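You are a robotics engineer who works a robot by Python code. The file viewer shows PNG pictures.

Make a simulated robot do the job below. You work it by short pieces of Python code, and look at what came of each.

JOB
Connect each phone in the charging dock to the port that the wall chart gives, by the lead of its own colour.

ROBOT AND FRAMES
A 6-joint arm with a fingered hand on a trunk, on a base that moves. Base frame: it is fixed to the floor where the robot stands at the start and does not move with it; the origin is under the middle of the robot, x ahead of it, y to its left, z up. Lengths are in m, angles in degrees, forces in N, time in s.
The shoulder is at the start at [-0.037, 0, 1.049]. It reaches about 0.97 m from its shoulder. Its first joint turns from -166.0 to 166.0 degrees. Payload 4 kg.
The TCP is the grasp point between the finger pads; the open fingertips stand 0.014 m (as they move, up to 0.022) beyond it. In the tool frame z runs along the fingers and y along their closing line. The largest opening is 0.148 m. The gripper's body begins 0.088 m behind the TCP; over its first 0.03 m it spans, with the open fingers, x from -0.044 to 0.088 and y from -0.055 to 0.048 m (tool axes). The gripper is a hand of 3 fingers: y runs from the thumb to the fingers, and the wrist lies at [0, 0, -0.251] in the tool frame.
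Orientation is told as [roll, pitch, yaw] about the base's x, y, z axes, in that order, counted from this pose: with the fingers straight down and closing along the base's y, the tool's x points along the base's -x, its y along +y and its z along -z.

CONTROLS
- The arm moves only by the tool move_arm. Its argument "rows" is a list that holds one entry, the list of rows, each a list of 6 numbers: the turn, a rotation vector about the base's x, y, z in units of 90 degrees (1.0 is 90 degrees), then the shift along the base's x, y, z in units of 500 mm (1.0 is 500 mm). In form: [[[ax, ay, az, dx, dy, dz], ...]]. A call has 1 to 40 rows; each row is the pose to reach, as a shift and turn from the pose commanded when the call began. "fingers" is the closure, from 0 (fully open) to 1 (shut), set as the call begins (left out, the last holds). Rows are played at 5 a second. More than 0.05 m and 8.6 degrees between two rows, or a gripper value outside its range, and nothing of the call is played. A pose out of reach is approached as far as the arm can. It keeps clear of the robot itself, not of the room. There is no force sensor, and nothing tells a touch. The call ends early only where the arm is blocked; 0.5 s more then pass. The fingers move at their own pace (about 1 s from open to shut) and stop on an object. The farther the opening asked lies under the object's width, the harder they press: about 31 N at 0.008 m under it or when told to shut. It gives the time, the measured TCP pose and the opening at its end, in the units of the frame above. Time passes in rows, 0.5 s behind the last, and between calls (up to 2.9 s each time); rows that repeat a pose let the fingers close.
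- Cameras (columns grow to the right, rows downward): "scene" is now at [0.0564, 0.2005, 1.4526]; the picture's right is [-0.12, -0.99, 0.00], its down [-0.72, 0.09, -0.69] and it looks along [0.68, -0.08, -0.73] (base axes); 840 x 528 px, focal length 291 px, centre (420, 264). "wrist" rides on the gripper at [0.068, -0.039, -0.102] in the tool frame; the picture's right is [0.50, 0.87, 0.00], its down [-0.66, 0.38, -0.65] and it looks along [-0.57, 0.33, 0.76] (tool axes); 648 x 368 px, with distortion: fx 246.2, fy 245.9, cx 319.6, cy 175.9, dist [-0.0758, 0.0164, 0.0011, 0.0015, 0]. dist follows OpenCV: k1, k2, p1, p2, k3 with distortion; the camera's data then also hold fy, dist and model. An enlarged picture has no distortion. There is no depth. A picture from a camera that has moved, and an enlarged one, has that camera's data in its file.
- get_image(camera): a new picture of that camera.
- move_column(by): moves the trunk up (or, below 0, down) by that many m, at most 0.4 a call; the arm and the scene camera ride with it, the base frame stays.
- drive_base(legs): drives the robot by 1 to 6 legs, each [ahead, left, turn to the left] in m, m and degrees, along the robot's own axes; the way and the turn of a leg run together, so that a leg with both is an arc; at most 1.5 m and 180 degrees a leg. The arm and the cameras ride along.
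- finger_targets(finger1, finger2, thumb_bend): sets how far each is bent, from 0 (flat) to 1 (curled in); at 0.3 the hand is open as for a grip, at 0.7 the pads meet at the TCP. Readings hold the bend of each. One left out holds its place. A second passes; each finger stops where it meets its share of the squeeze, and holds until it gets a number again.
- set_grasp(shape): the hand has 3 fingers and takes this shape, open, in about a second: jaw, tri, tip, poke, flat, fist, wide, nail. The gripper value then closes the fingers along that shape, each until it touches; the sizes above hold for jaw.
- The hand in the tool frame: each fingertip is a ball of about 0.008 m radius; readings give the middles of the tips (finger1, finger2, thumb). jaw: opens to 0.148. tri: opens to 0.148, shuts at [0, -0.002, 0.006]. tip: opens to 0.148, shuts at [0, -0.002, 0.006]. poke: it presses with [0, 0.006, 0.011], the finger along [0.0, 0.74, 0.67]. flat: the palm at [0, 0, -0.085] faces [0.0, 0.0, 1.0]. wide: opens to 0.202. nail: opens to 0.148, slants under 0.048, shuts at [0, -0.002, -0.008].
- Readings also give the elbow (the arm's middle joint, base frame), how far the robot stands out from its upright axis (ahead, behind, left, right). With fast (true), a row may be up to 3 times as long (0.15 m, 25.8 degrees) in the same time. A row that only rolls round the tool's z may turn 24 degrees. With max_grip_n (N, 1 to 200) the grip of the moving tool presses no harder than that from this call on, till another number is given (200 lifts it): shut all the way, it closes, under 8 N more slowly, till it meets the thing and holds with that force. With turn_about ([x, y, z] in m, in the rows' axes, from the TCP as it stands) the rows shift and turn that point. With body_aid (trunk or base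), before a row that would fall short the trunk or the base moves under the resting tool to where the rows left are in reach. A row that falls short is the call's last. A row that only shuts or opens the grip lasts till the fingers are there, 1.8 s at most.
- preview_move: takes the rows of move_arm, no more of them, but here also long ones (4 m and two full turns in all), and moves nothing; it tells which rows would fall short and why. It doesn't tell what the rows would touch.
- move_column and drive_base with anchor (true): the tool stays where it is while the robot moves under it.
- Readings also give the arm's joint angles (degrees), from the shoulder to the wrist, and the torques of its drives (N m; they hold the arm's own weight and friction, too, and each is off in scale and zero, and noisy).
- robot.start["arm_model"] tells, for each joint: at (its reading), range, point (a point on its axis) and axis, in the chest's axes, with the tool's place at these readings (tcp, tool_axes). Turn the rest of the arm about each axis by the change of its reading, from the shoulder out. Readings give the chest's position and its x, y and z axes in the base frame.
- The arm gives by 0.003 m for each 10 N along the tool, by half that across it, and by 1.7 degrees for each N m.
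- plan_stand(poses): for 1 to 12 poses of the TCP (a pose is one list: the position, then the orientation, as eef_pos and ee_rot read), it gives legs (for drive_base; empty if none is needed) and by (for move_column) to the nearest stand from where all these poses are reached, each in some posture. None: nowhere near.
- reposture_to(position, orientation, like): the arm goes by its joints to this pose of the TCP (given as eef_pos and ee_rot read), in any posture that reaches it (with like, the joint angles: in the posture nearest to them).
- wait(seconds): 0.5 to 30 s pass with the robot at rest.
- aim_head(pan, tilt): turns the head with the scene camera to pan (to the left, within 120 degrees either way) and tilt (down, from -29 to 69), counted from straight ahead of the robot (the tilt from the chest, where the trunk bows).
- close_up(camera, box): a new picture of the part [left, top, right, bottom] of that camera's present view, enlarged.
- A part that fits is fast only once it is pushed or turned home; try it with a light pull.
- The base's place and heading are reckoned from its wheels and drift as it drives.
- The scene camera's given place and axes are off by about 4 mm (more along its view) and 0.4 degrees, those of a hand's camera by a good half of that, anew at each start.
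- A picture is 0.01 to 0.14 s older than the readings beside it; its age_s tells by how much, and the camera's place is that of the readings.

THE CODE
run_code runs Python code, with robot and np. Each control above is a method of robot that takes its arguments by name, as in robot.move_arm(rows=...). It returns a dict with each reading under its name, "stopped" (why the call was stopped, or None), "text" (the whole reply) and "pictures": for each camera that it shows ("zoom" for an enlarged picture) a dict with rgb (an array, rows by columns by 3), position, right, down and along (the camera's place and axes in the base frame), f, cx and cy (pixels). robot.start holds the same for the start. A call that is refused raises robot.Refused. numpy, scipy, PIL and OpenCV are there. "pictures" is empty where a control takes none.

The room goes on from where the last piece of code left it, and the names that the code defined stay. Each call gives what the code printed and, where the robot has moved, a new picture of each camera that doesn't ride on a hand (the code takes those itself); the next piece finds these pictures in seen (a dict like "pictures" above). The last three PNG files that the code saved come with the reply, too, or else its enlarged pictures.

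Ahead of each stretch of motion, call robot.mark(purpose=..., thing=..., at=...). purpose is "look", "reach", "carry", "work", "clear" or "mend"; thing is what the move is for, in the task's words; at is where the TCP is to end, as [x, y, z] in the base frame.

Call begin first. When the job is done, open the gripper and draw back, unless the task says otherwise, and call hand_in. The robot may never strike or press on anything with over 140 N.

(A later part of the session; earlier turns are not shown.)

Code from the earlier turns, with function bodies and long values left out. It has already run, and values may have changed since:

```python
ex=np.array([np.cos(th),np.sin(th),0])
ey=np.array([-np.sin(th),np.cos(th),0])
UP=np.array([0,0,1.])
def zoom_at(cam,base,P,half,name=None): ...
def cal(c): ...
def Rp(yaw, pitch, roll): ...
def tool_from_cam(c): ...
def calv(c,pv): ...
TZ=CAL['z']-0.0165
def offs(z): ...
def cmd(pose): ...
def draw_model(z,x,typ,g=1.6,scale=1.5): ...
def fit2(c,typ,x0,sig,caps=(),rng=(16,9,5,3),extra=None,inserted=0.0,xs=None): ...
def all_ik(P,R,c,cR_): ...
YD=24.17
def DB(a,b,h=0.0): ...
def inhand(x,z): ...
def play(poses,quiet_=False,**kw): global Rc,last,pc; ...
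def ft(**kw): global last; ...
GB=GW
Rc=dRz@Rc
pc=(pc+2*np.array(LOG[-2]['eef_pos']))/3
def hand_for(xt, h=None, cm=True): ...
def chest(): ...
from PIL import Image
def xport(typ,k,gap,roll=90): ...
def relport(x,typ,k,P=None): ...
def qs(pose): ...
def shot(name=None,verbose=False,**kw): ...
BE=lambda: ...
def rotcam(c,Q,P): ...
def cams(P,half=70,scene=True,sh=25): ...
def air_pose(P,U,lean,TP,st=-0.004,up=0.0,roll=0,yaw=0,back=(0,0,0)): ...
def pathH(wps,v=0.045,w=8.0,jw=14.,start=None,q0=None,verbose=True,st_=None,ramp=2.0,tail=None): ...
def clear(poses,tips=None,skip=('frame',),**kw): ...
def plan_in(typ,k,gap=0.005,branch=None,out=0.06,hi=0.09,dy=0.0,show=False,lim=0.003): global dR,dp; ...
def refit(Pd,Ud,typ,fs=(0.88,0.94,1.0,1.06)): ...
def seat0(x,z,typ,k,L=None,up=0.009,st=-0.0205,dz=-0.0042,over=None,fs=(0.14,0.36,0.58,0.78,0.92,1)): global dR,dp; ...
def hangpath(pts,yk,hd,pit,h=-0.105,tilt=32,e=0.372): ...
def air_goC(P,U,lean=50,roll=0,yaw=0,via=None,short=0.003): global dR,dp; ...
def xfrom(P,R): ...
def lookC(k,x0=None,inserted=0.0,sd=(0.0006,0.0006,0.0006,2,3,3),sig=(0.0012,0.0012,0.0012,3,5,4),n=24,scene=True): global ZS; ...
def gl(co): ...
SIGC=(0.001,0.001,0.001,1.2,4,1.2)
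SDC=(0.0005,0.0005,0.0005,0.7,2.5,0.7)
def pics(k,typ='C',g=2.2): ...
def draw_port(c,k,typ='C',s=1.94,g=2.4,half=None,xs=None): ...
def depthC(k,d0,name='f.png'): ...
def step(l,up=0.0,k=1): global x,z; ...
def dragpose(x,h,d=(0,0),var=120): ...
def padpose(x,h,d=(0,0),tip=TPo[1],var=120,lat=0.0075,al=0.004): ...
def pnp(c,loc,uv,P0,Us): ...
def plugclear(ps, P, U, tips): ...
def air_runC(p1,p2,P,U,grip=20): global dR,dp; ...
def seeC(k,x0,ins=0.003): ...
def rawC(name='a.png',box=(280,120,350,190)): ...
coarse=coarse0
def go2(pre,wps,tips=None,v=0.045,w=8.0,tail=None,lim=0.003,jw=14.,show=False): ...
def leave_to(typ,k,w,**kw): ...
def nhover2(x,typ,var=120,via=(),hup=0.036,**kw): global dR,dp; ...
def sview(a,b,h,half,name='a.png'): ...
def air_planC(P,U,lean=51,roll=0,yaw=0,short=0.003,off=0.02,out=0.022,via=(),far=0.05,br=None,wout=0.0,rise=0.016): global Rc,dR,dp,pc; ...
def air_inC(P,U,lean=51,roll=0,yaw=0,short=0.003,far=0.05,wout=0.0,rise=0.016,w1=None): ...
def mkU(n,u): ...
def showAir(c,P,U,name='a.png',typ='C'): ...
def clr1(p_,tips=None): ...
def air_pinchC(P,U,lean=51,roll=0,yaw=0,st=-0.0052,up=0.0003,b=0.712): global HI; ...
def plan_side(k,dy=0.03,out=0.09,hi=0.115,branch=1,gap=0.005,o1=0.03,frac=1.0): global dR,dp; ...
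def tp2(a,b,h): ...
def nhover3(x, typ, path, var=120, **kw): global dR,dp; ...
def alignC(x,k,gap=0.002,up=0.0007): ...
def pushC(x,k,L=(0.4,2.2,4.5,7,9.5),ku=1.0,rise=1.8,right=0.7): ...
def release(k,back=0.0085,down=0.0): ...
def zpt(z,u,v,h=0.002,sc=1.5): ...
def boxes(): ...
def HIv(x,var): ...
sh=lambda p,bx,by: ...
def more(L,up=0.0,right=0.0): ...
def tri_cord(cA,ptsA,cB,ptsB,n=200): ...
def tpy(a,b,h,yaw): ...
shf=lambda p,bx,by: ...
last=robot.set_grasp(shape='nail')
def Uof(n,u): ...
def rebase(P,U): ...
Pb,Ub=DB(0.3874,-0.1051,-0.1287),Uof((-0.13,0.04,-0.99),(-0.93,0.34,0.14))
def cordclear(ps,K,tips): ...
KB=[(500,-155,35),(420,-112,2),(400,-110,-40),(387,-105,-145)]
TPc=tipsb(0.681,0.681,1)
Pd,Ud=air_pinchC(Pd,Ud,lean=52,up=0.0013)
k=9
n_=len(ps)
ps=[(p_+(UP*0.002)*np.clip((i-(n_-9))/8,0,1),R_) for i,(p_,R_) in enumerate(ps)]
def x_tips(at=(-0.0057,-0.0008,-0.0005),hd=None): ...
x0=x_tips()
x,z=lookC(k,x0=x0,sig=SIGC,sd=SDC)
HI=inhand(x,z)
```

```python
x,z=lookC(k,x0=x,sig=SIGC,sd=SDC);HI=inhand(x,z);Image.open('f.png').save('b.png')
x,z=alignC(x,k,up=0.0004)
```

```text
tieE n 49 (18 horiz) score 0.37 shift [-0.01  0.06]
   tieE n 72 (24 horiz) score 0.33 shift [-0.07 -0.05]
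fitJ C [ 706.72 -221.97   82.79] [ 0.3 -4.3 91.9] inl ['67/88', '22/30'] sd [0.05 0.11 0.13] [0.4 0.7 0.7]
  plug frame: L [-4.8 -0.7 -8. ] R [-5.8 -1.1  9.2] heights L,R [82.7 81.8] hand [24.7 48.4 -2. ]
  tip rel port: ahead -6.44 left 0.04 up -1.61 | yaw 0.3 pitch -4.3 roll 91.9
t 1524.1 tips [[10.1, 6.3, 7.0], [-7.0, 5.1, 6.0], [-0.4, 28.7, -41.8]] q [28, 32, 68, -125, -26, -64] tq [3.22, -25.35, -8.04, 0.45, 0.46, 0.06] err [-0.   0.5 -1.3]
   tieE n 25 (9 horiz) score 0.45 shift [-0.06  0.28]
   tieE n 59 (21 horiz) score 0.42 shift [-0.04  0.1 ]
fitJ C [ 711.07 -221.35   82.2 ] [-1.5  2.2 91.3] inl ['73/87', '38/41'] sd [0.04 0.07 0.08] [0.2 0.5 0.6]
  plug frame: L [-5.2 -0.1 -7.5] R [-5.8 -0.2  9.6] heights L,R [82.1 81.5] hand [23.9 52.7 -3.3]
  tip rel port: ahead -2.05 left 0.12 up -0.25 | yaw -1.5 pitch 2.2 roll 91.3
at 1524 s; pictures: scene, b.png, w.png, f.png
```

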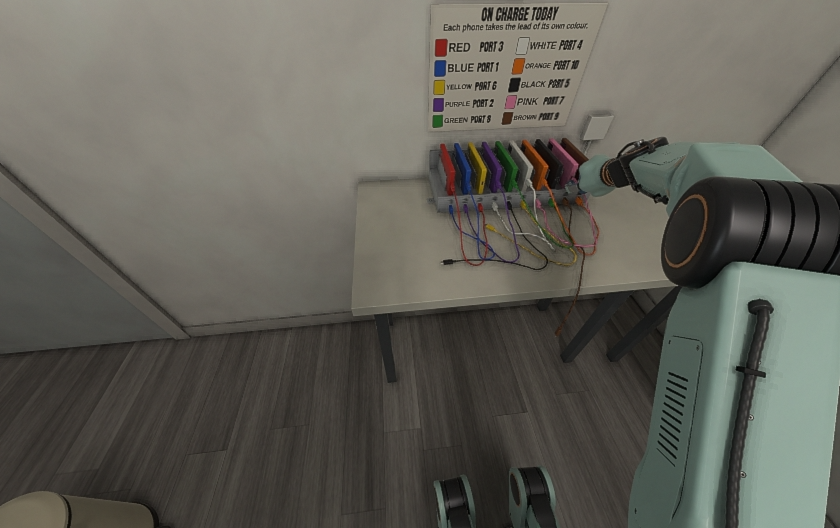

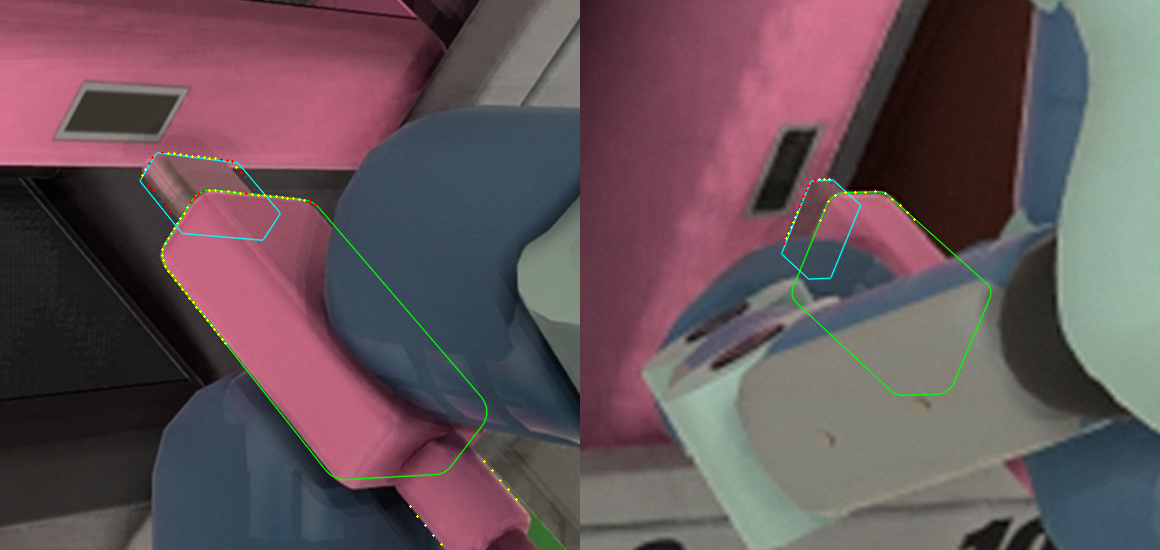

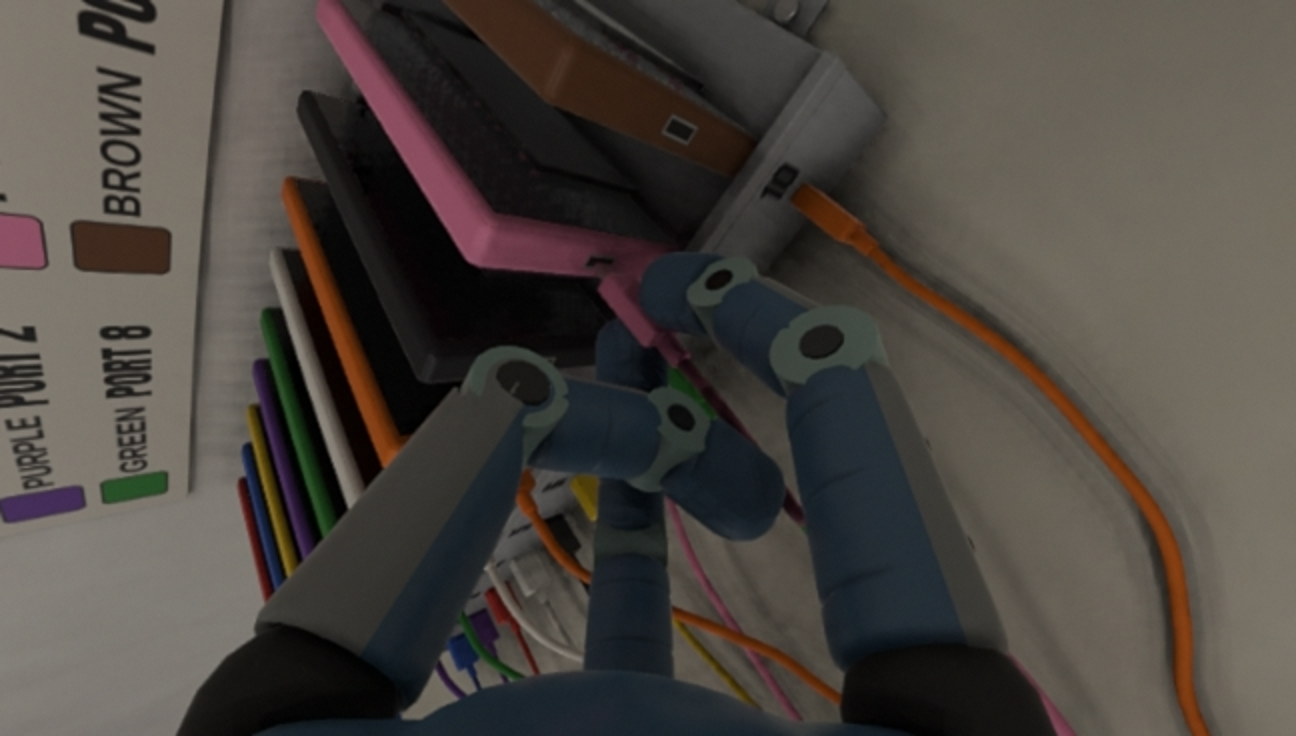

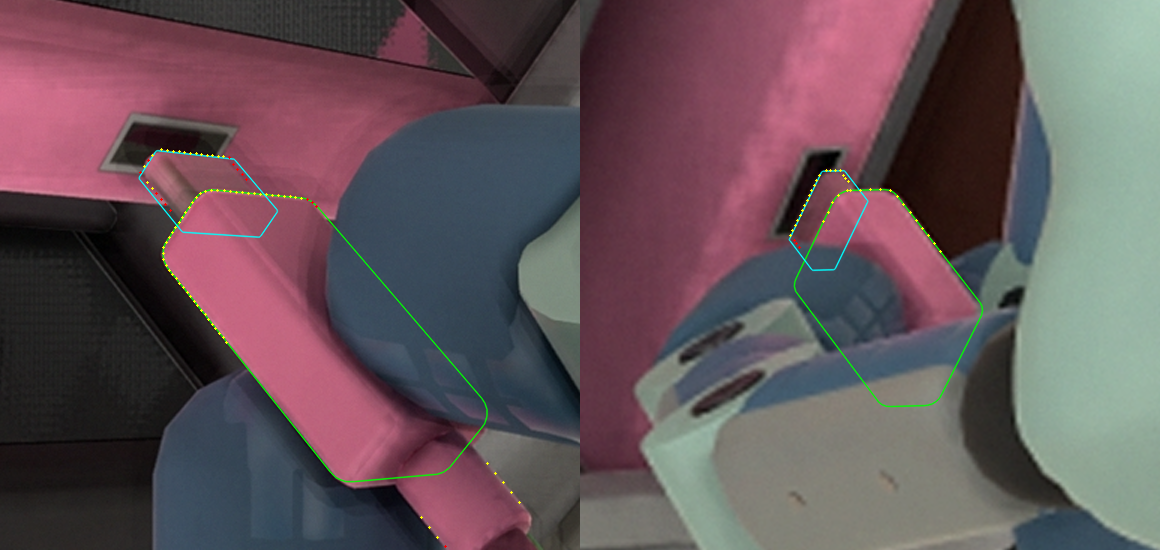

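```python
HI=inhand(x,z);x,z=alignC(x,k,gap=0.0016,up=0.0002)
t=relport(x,'C',k)
if abs(t@ey)<0.0007 and abs(t[2])<0.001 and abs(x[3]-YD)<1.6 and abs(x[4])<2:
    Image.open('f.png').save('b.png');pushC(x,k,ku=0.9,L=(0.4,2.0,4.2,6.6,9.0))
    try: x,z=seeC(k,xport('C',k,-0.002),ins=0.002)
    except TypeError: print('no fit')
```

```text
t 1525.1 tips [[10.1, 6.3, 7.0], [-7.0, 5.1, 6.0], [-0.4, 28.7, -41.8]] q [29, 33, 65, -132, -29, -60] tq [3.11, -24.44, -8.53, 0.47, 0.39, 0.11] err [-0.3 -0.  -1.2]
   tieE n 28 (10 horiz) score 0.42 shift [-0.07  0.19]
   tieE n 57 (20 horiz) score 0.41 shift [-0.21 -0.1 ]
fitJ C [ 711.14 -221.94   83.16] [ 0.2  0.4 91. ] inl ['71/87', '37/40'] sd [0.04 0.07 0.08] [0.2 0.5 0.6]
  plug frame: L [-5.1 -0.3 -7.6] R [-5.7 -0.1  9.6] heights L,R [83.  82.8] hand [25.8 50.5 -4.8]
  tip rel port: ahead -1.96 left 0.05 up 0.17 | yaw 0.2 pitch 0.4 roll 91.0
  tip rel port: ahead -1.96 left 0.05 up 0.17 | yaw 0.2 pitch 0.4 roll 91.0
  tip rel port: ahead -1.96 left 0.05 up 0.17 | yaw 0.2 pitch 0.4 roll 91.0
t 1526.4 tips [[8.8, 8.8, 7.1], [-7.9, 6.9, 5.8], [-0.3, 27.5, -41.5]] q [28, 34, 62, -135, -30, -57] tq [1.26, -25.78, -10.87, 1.1, 1.09, 0.15] err [-2.  -1.7 -1.2]
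   tieE n 19 (6 horiz) score 0.29 shift [-0.86  0.79]
   tieE n 53 (18 horiz) score 0.21 shift [-0.15  0.31]
fitJ C [ 715.27 -222.26   82.87] [ 0.9  1.6 90. ] inl ['54/64', '13/14'] sd [0.05 0.15 0.18] [0.6 1.4 1. ]
  plug frame: L [-4.   0.2 -8.2] R [-5.  -0.6  8.6] heights L,R [83.  82.1] hand [25.8 50.2 -4.7]
  tip rel port: ahead 2.16 left -0.07 up 0.25 | yaw 0.9 pitch 1.6 roll 90.0
at 1527 s; pictures: scene, a.png, w.png, f.png
```

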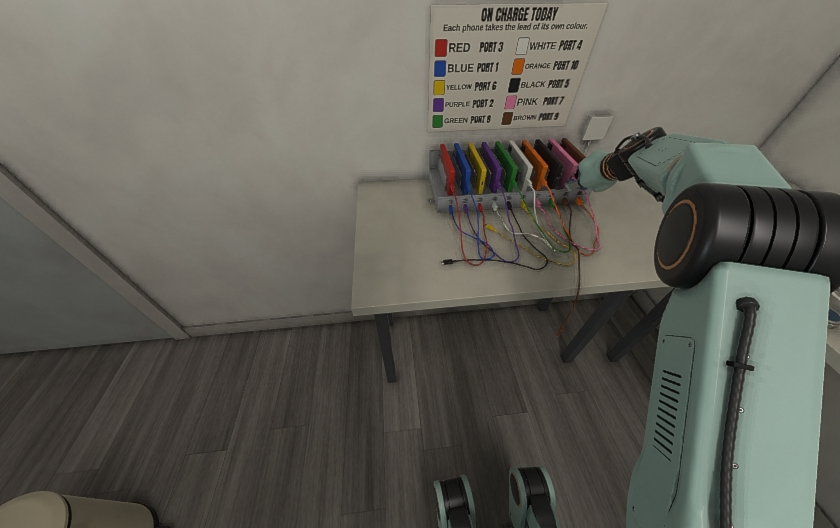

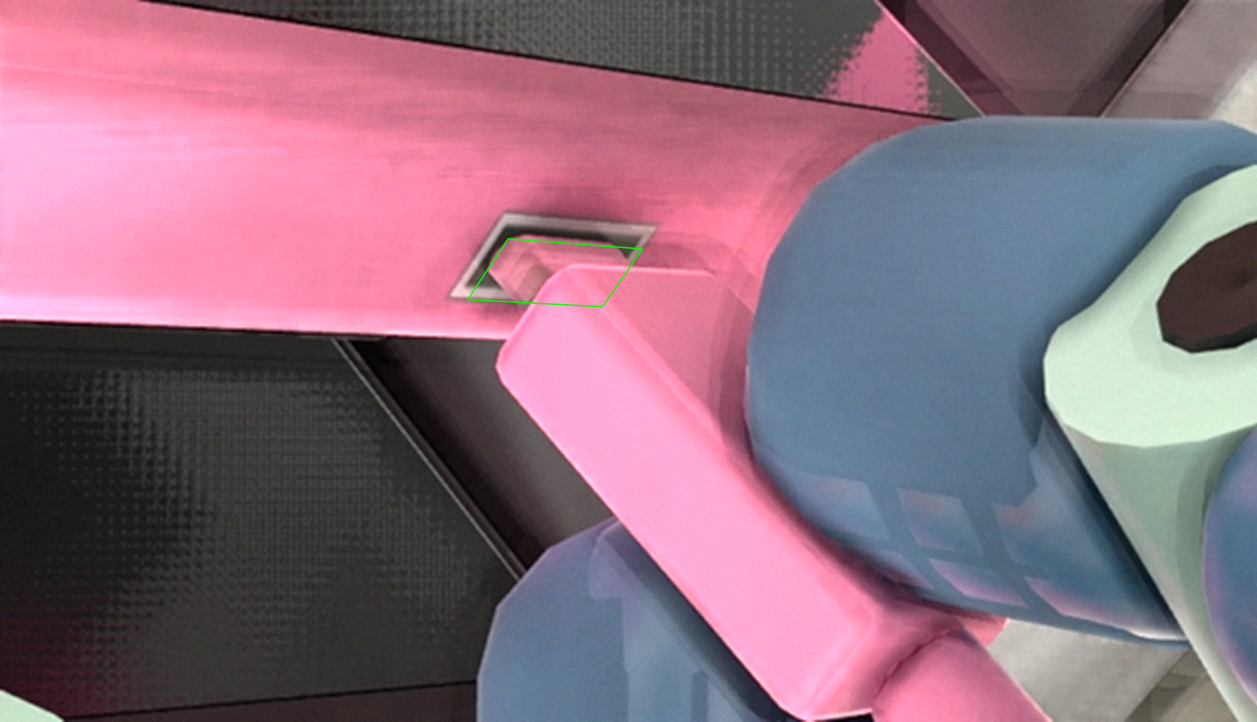

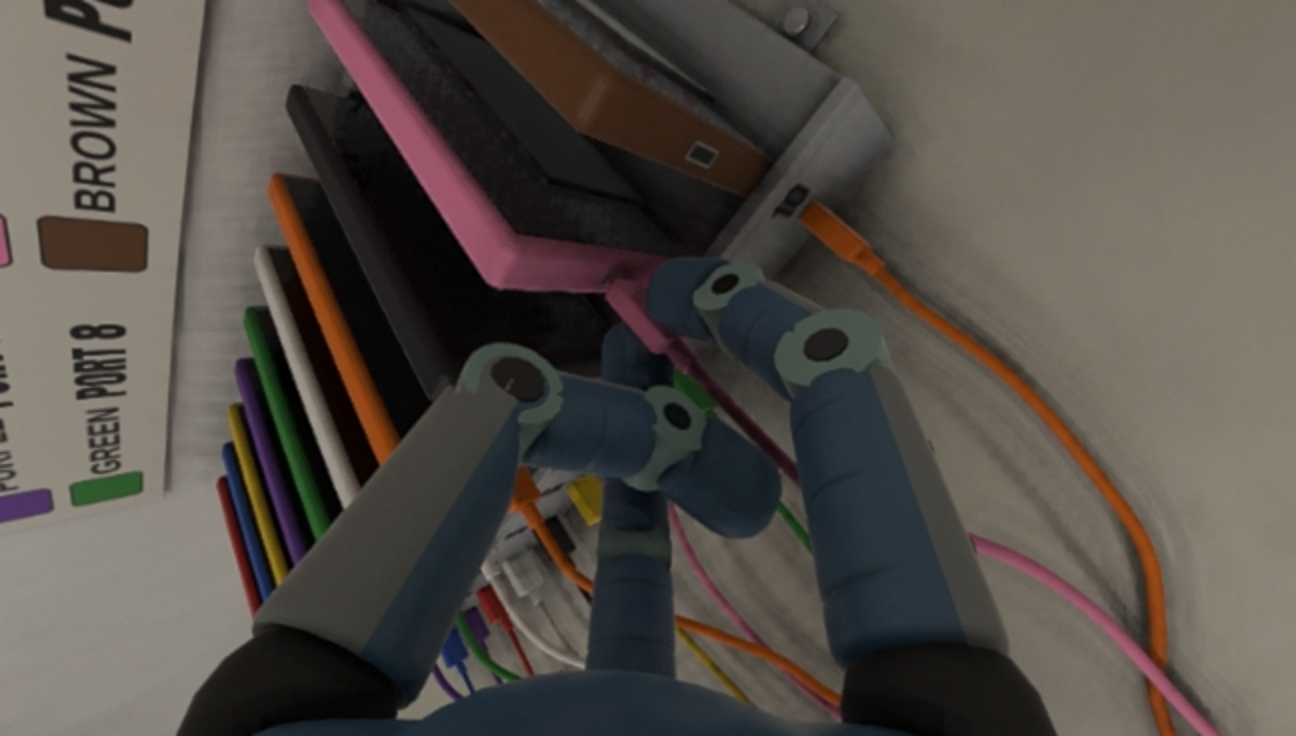

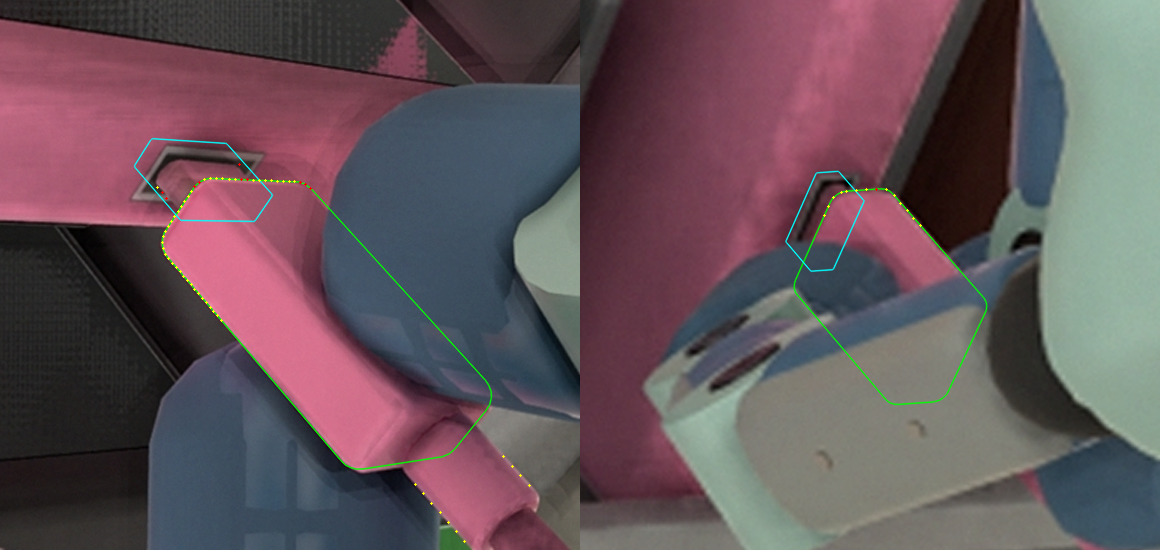

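```python
p0=pc.copy();play([(p0+(ex*a+UP*b-ey*c)*1e-3,Rc) for a,b,c in[(1.0,0.5,0),(2.8,0.9,0),(4.6,1.2,0.0),(6.2,1.4,0.1),(7.2,1.5,0.2)]]);rawC();print(last['joint torques'])
```

```text
t 1527.7 tips [[8.8, 9.8, 6.4], [-8.3, 9.3, 6.1], [-0.4, 26.5, -41.0]] q [28, 35, 60, -137, -30, -55] tq [-0.47, -27.46, -11.72, 1.57, 1.47, 0.14] err [-3.3 -1.2  1.1]
[-0.47, -27.46, -0.56, -11.72, 1.57, 1.47, 0.14]
at 1528 s; pictures: scene, a.png
```

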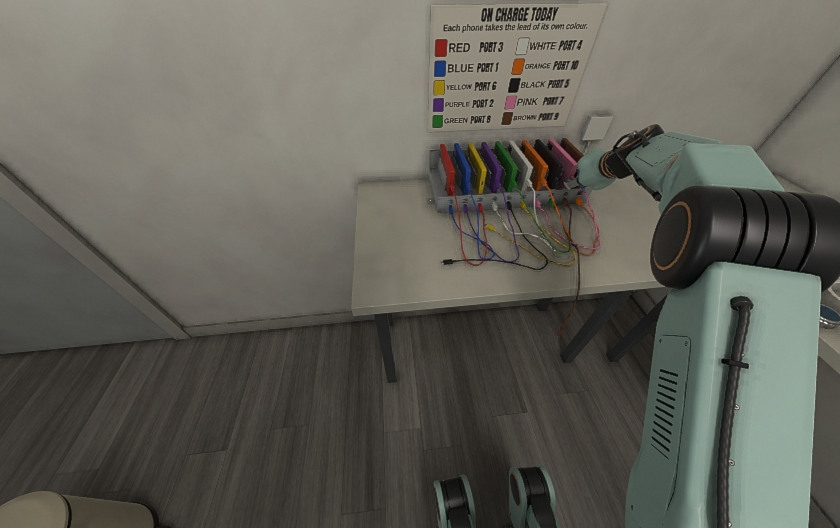

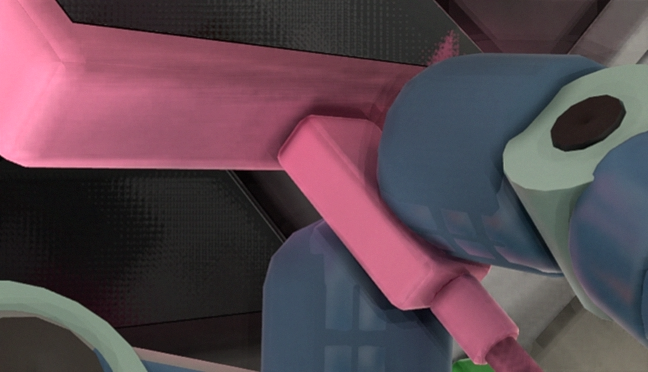

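```python
release(k,back=0.0085,down=0.003);z=sview(0.50,-0.17,-0.02,120,name='c.png')
CUR='brown'
Sc=cal(robot.get_image(camera='scene')['pictures']['scene']);zs_=cal(zoom_at('scene',Sc,Pb,25));Image.fromarray(draw_model(rotcam(zs_,Ub.T,Pb),np.r_[Pb,0,0,90],'C',1.5)).save('f.png')
```

```text
t 1528.5 tips [[9.4, 6.3, 6.6], [-8.3, 5.2, 6.2], [-0.4, 26.5, -41.0]] q [28, 34, 62, -134, -29, -58] tq [4.26, -24.77, -7.54, 0.34, 0.36, 0.08] err [ 0.2  1.1 -1.5]
t 1529.7 bend [0.65, 0.65, 1.0] tips [[15.4, 9.2, 5.8], [-15.4, 9.5, 5.9], [-0.7, 28.6, -38.7]]
at 1530 s; pictures: scene, b.png, c.png, f.png
```

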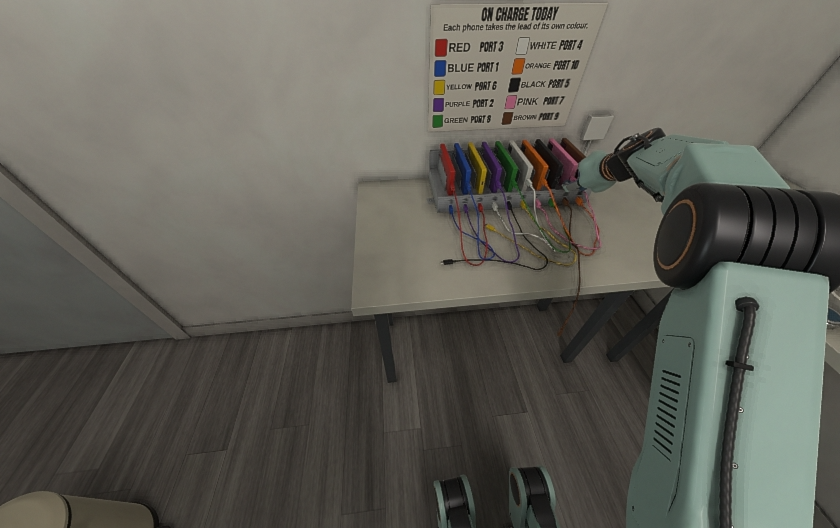

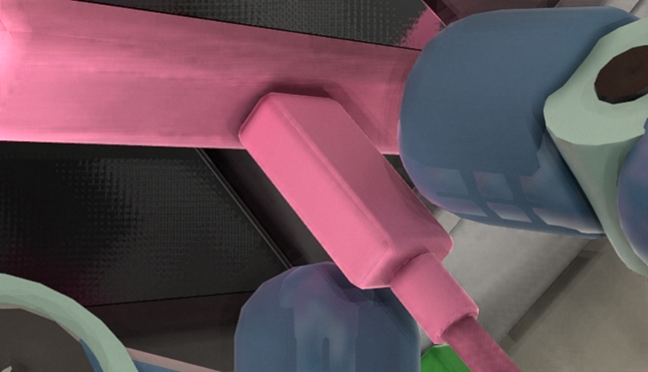

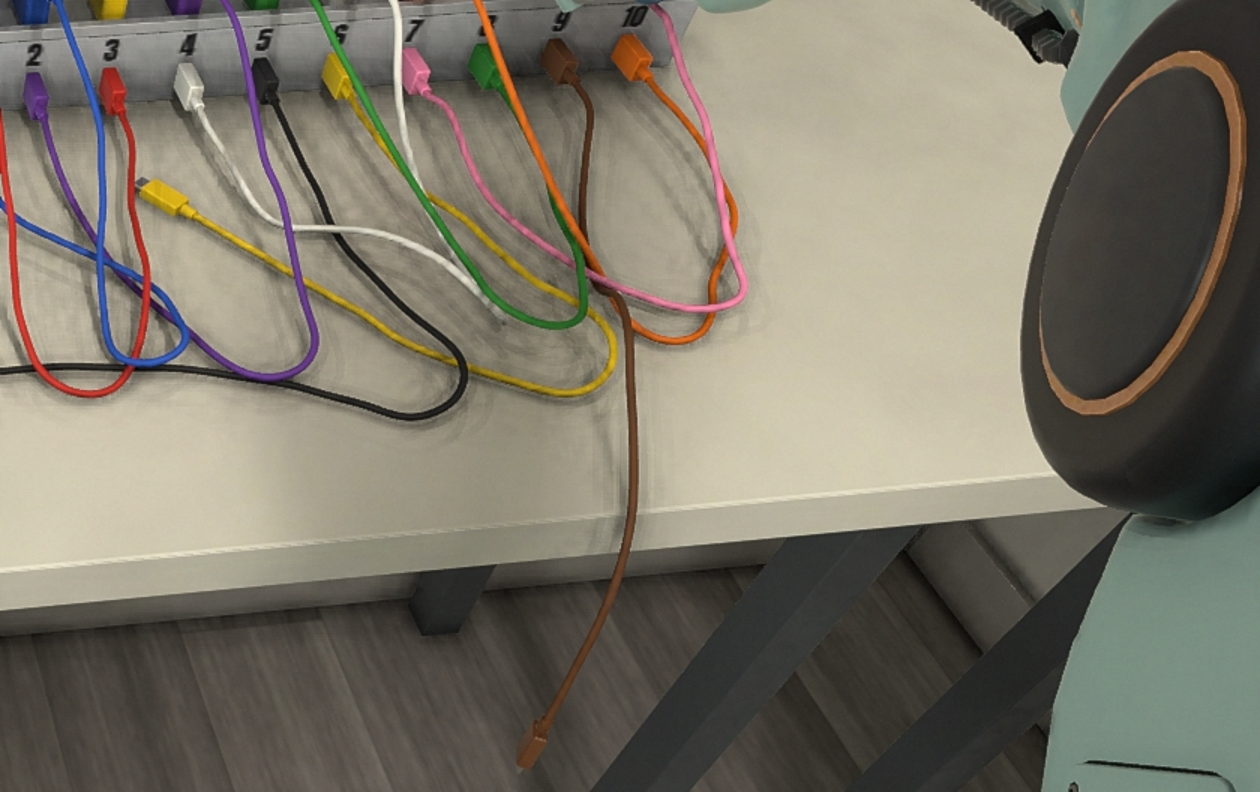

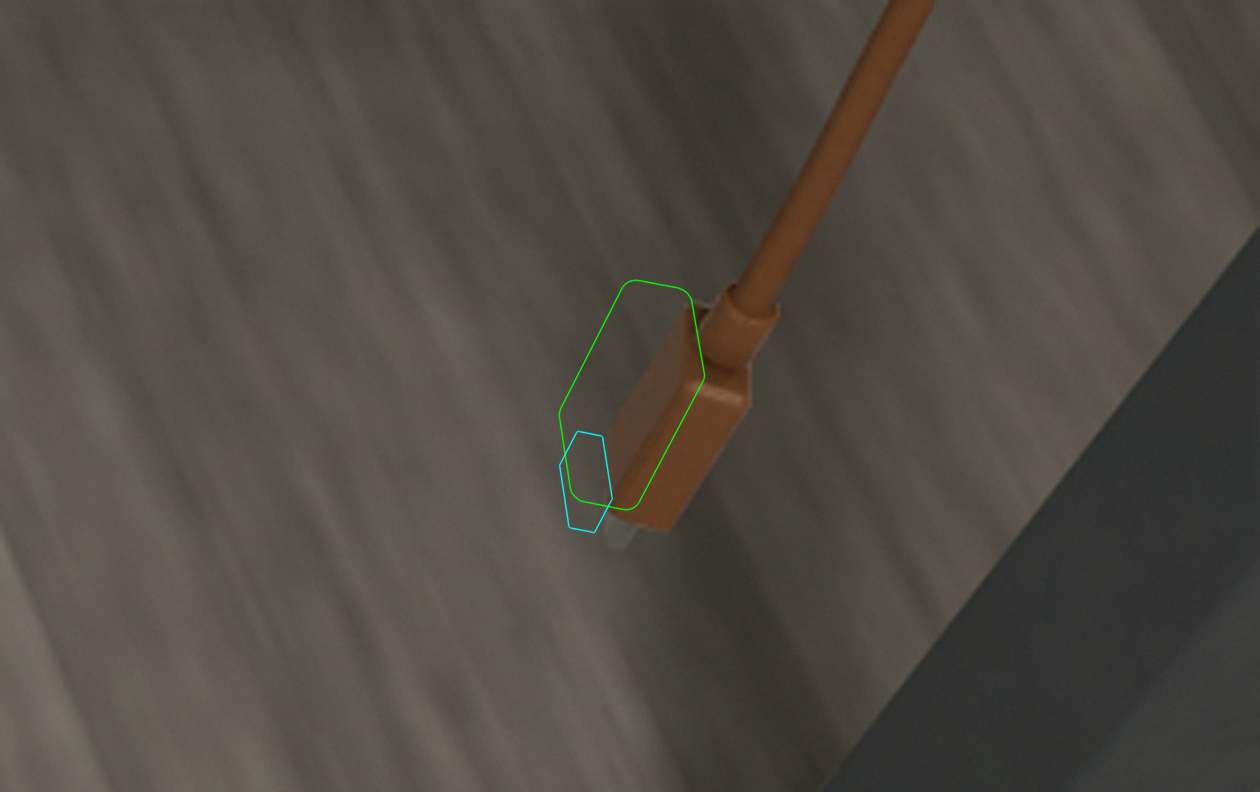

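```python
Pb0=Pb.copy();P_=Pb-ey*0.006-UP*0.003
cq=rotcam(zs_,Ub.T,P_);x1=coarse([cq],'C',CUR,np.r_[P_,0,0,90],(0.002,0.002,0.002,4,4,6),prior=0.3)
q=fit2(cq,'C',x1,(0.002,0.002,0.002,6,6,8),(),xs=x1,rng=(10,6,3));x2=q['x'];Pb,Ub=P_+Ub@(x2[:3]-P_),Ub@Rp(x2[3],x2[4],x2[5]-90)
print(q['inl'],q['n'],np.round(BE()@(Pb-[0,0,TZ])*1e3,1),np.round(BE()@Ub[:,0],2),np.round(BE()@Ub[:,2],2))
Image.fromarray(draw_model(rotcam(zs_,Ub.T,Pb),np.r_[Pb,0,0,90],'C',1.5)).save('f.png')
for ro,yw in[(0,0),(-5,0),(-8,-5),(-12,0)]:
    p=air_pose(Pb,Ub,52,TPc,roll=ro,yaw=yw);w_=air_pose(Pb,Ub,52,TPc,roll=ro,yaw=yw,back=(-0.004,0,0.04));print(ro,yw,clr1(p),qs(p),qs(w_))
```

```text
95 109 [ 387.3 -112.3 -134.4] [-0.11  0.08 -0.99] [-0.87  0.47  0.13]
0 0 (30, '') [[22, 15, 135, -8, -13, 17]] [[22, 11, 142, -5, -16, 15]]
-5 0 (30, '') [[25, 15, 135, 155, 15, -152], [25, 15, 135, -26, -15, 28]] [[24, 11, 142, 159, 18, -156], [24, 11, 142, -21, -18, 24]]
-8 -5 (30, '') [[29, 16, 135, 134, 21, -135], [29, 16, 135, -46, -21, 45]] [[29, 12, 142, 138, 23, -139], [29, 12, 142, -42, -23, 41]]
-12 0 (30, '') [[28, 16, 135, 136, 19, -142], [28, 16, 135, -44, -19, 39]] [[28, 12, 142, 140, 21, -147], [28, 12, 142, -40, -21, 33]]
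at 1530 s; pictures: f.png
```

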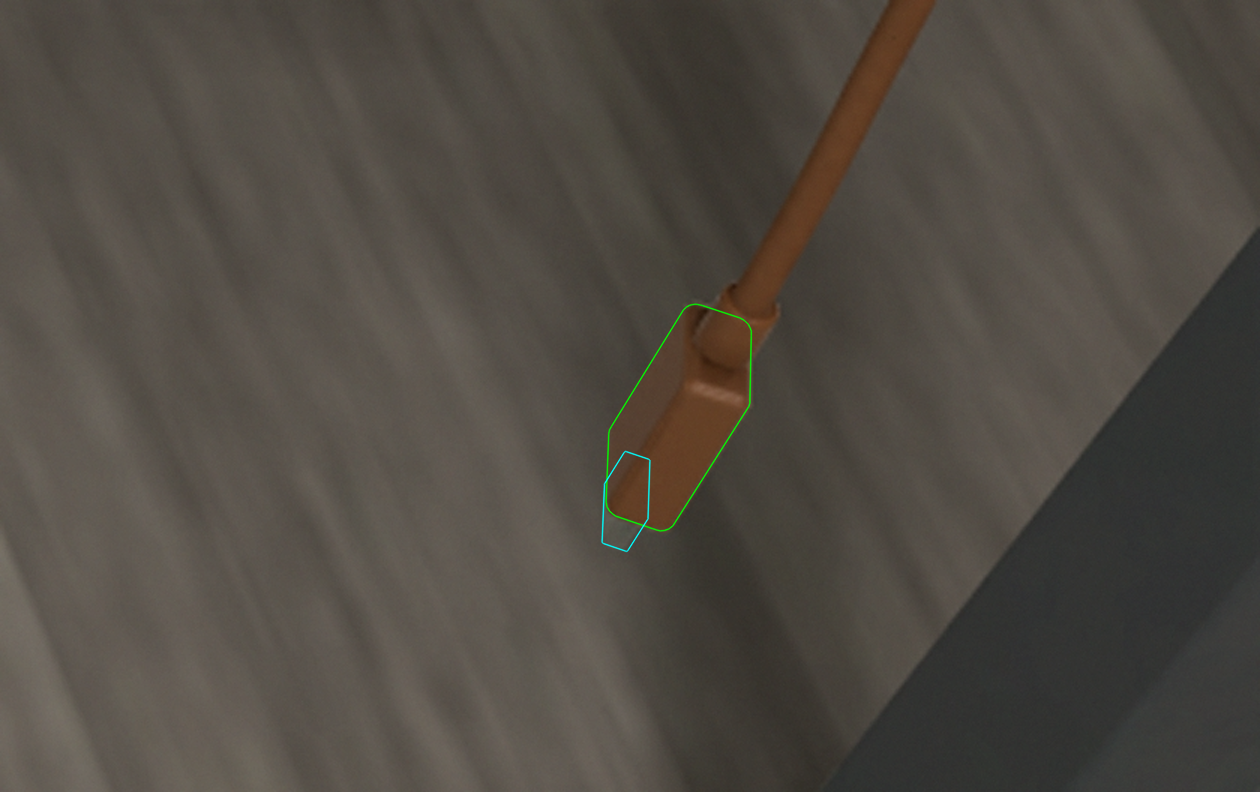

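```python
KB=[(500,-150,33),(420,-112,2),(400,-112,-40),(386,-112,-150)]
dp,dR=np.array([0,0,0.001]),np.eye(3);tn=np.array(last['fingertips']);PL={}
w1=cmd(air_pose(Pb,Ub,52,TPc,roll=-3,back=(-0.004,0,0.04)));q1=[np.array(q,float) for q in all_ik(*w1,*chest()) if q[4]<0][0];print(np.round(q1),np.round(BE()@(w1[0]+w1[1]@GB-[0,0,TZ])*1e3))
for i,via in enumerate([[(0.56,-0.225,0.135),(0.42,-0.215,0.08),(0.355,-0.19,-0.02)],[(0.56,-0.225,0.135),(0.42,-0.225,0.08),(0.355,-0.21,-0.02),(0.345,-0.16,-0.10)]]):
    try:
        ps=leave_to('C',9,[DB(*v) for v in via]+[w1+(q1,)],lim=0.0015,show=(i==0))
        print(cordclear(ps,KB,tn)[-14:]);print(len(ps),pathH.q[:,2].max());clear(ps[8:],tn,start=ps[7],lim=0.04);PL[i]=ps
    except Exception as e: print(str(e)[:200])
```

```text
[ 23.  11. 142. -15. -17.  21.] [ 356.  -95. -118.]
rows 27 way [[30, 29, 68, -132, -30, -60], [23, 11, 142, -15, -17, 21]] J2min -2 J3 68 143 |J5|min 17
clearance {'C9': (4.7, 'F2tip', 0), 'C9r': (3.7, 'F2tip', 0)}
[ 676. -224.  122.] [ 0.77 -0.08 -0.63] [  30.   27.   71. -130.  -30.  -59.]
[ 637. -227.  135.] [ 0.78 -0.09 -0.62] [  33.   21.   80. -121.  -29.  -53.]
[ 599. -230.  142.] [ 0.79 -0.11 -0.6 ] [  35.   16.   89. -113.  -28.  -47.]
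[ 561. -231.  144.] [ 0.8  -0.14 -0.59] [  37.   11.   97. -104.  -27.  -41.]
[ 522. -231.  138.] [ 0.79 -0.18 -0.59] [ 39.   6. 106. -96. -26. -36.]
[ 482. -231.  124.] [ 0.78 -0.22 -0.59] [ 41.   3. 113. -88. -25. -30.]
[ 445. -228.  105.] [ 0.76 -0.25 -0.6 ] [ 43.   0. 121. -80. -24. -24.]
[ 414. -222.   84.] [ 0.73 -0.29 -0.62] [ 43.  -2. 127. -72. -23. -19.]
[ 388. -212.   56.] [ 0.7  -0.31 -0.65] [ 43.  -2. 132. -63. -22. -13.]
[ 365. -202.   20.] [ 0.65 -0.31 -0.69] [ 42.  -1. 137. -55. -21.  -7.]
[ 346. -192.  -17.] [ 0.6  -0.31 -0.74] [ 40.   1. 140. -46. -20.  -0.]
[ 335. -173.  -51.] [ 0.55 -0.3  -0.78] [ 37.   4. 142. -36. -19.   7.]
[ 336. -133.  -89.] [ 0.5  -0.25 -0.83] [ 30.   7. 143. -25. -18.  14.]
[ 346.  -91. -118.] [ 0.47 -0.2  -0.86] [ 23.  11. 142. -15. -17.  21.]
[92, 88, 83, 77, 71, 67, 62, 58, 53, 47, 37, 29, 27, 30]
30 142.8663620506074
clearance {'table': (39.0, 'F1tip', 13)}
rows 27 way [[30, 29, 68, -132, -30, -60], [23, 11, 142, -15, -17, 21]] J2min -1 J3 68 142 |J5|min 17
clearance {'C9': (4.9, 'F2tip', 0), 'C9r': (3.8, 'F2tip', 0)}
[98, 95, 91, 87, 83, 79, 74, 68, 59, 48, 37, 26, 24, 30]
30 142.2743174789374
clearance all > 40 mm
at 1530 s; pictures: scene
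```

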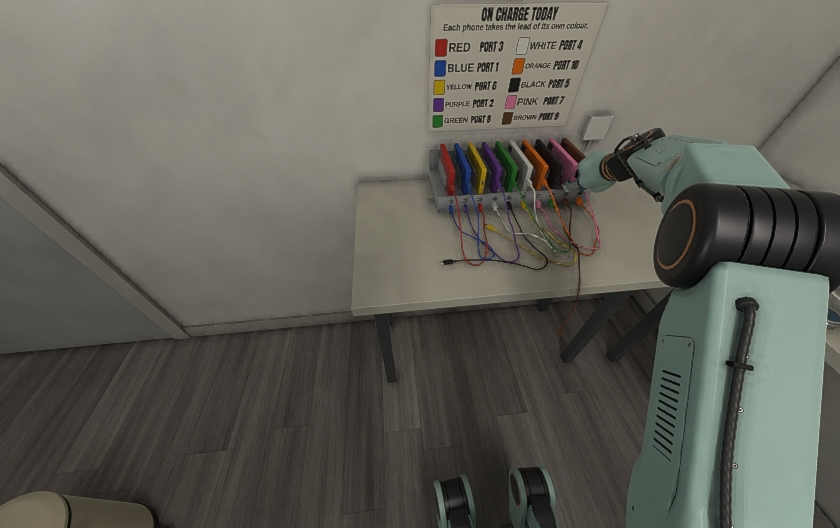

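```python
ps=PL[0]
robot.mark(purpose='reach',thing='brown lead, hanging phone plug',at=air_pose(Pb,Ub,52,TPc)[0].tolist())
play(ps,max_grip_n=20);ft(finger1=0.62,finger2=0.62,thumb_bend=1.0)
cs=cams(Pb,scene=False);dp,dR=offs(cs[0]);print(dp*1e3)
Image.fromarray(draw_model(rotcam(cs[0],Ub.T,Pb),np.r_[Pb,0,0,90],'C',1.5)).save('f.png')
```

```text
t 1536.2 tips [[15.4, 9.2, 5.8], [-15.4, 9.5, 5.9], [0.0, 29.0, -38.7]] q [23, 11, 142, -15, -16, 21] tq [2.17, -14.1, -2.91, 0.18, -0.46, 0.11] err [ 0.1 -0.   0.4]
t 1537.1 bend [0.62, 0.62, 1.0] tips [[19.7, 10.9, 5.9], [-20.3, 12.9, 5.4], [0.3, 27.6, -37.1]] 
no ports in view
[-0.1551 -0.4817  0.1853]
at 1537 s; pictures: scene, w.png, f.png
```

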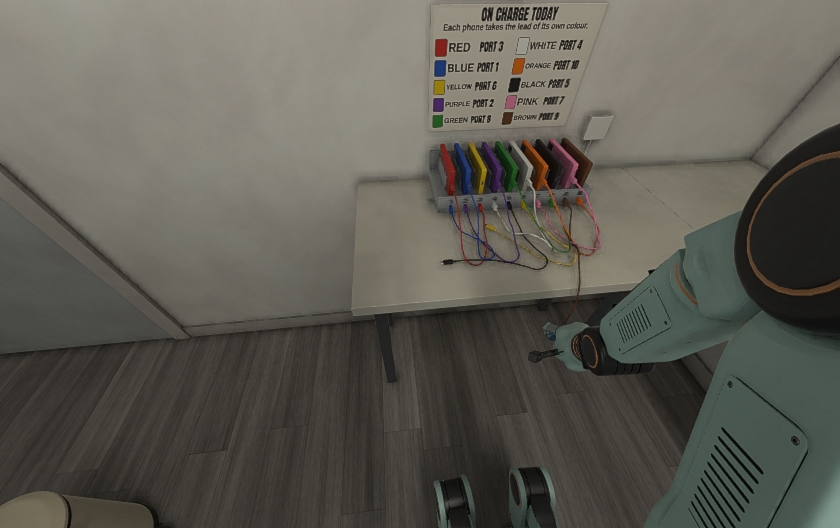

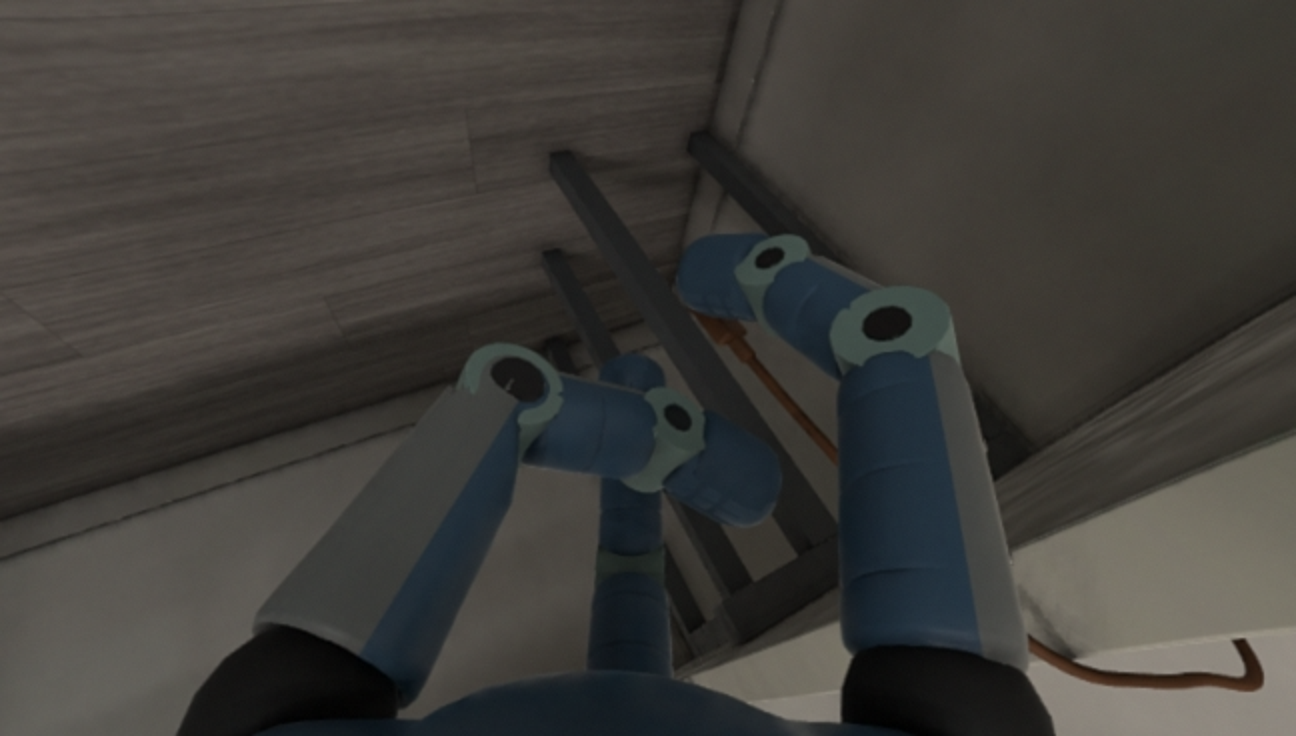

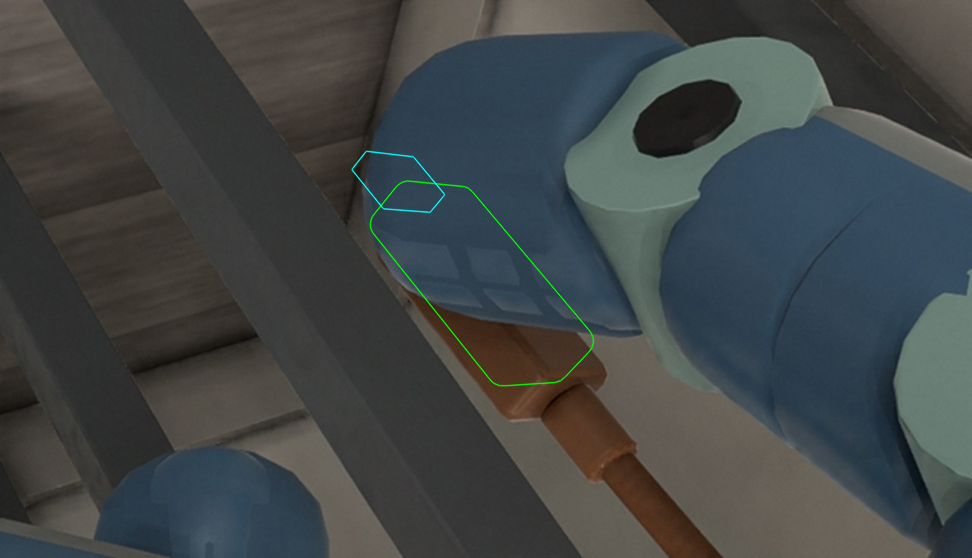

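```python
Pb=Pb+UP*0.004-ex*0.002+ey*0.001
p2=air_inC(Pb,Ub,52,-2,0,0.005,0.04,0,0.004);play(p2)
Pd,Ud=refit(Pb,Ub,'C',fs=(0.95,1.0,1.05));dp,dR=offs(cams(Pd,scene=False)[0]);print(dp*1e3)
```

```text
[24, 17, 13, 7, 5] [(20, ''), (20, ''), (20, ''), (20, ''), (20, '')]
t 1538.4 tips [[19.7, 10.9, 5.9], [-20.3, 12.9, 5.4], [0.3, 29.6, -38.2]] q [23, 14, 137, -14, -15, 21] tq [2.06, -15.18, -3.19, 0.27, -0.44, 0.08] err [ 2.   0.  -1.9]
no ports in view
[125, 124, 123]
fitJ C [ 384.78 -110.98 -129.81] [-27.6  -0.   90. ] inl ['149/159'] sd [0.27 0.28 0.45] [0.3 0.5 0.5]
  plug frame: L [ -7.3  -1.3 -19. ] R [-5.4  1.7 20.9] heights L,R [-131.1 -128.1] hand [ 0.4 51.1 -2.5]
air [ 384.8 -110.9 -129.8] nose [-0.11  0.1  -0.99] up [-0.86  0.48  0.14] tips [[-5.4, -20.9, 1.7], [-7.3, 19.0, -1.3], [-51.6, -1.3, 13.9]] hand [ 0.4 51.1 -2.5]
no ports in view
[ 0.4966 -1.7151  1.1448]
at 1538 s; pictures: scene, f.png, w.png
```

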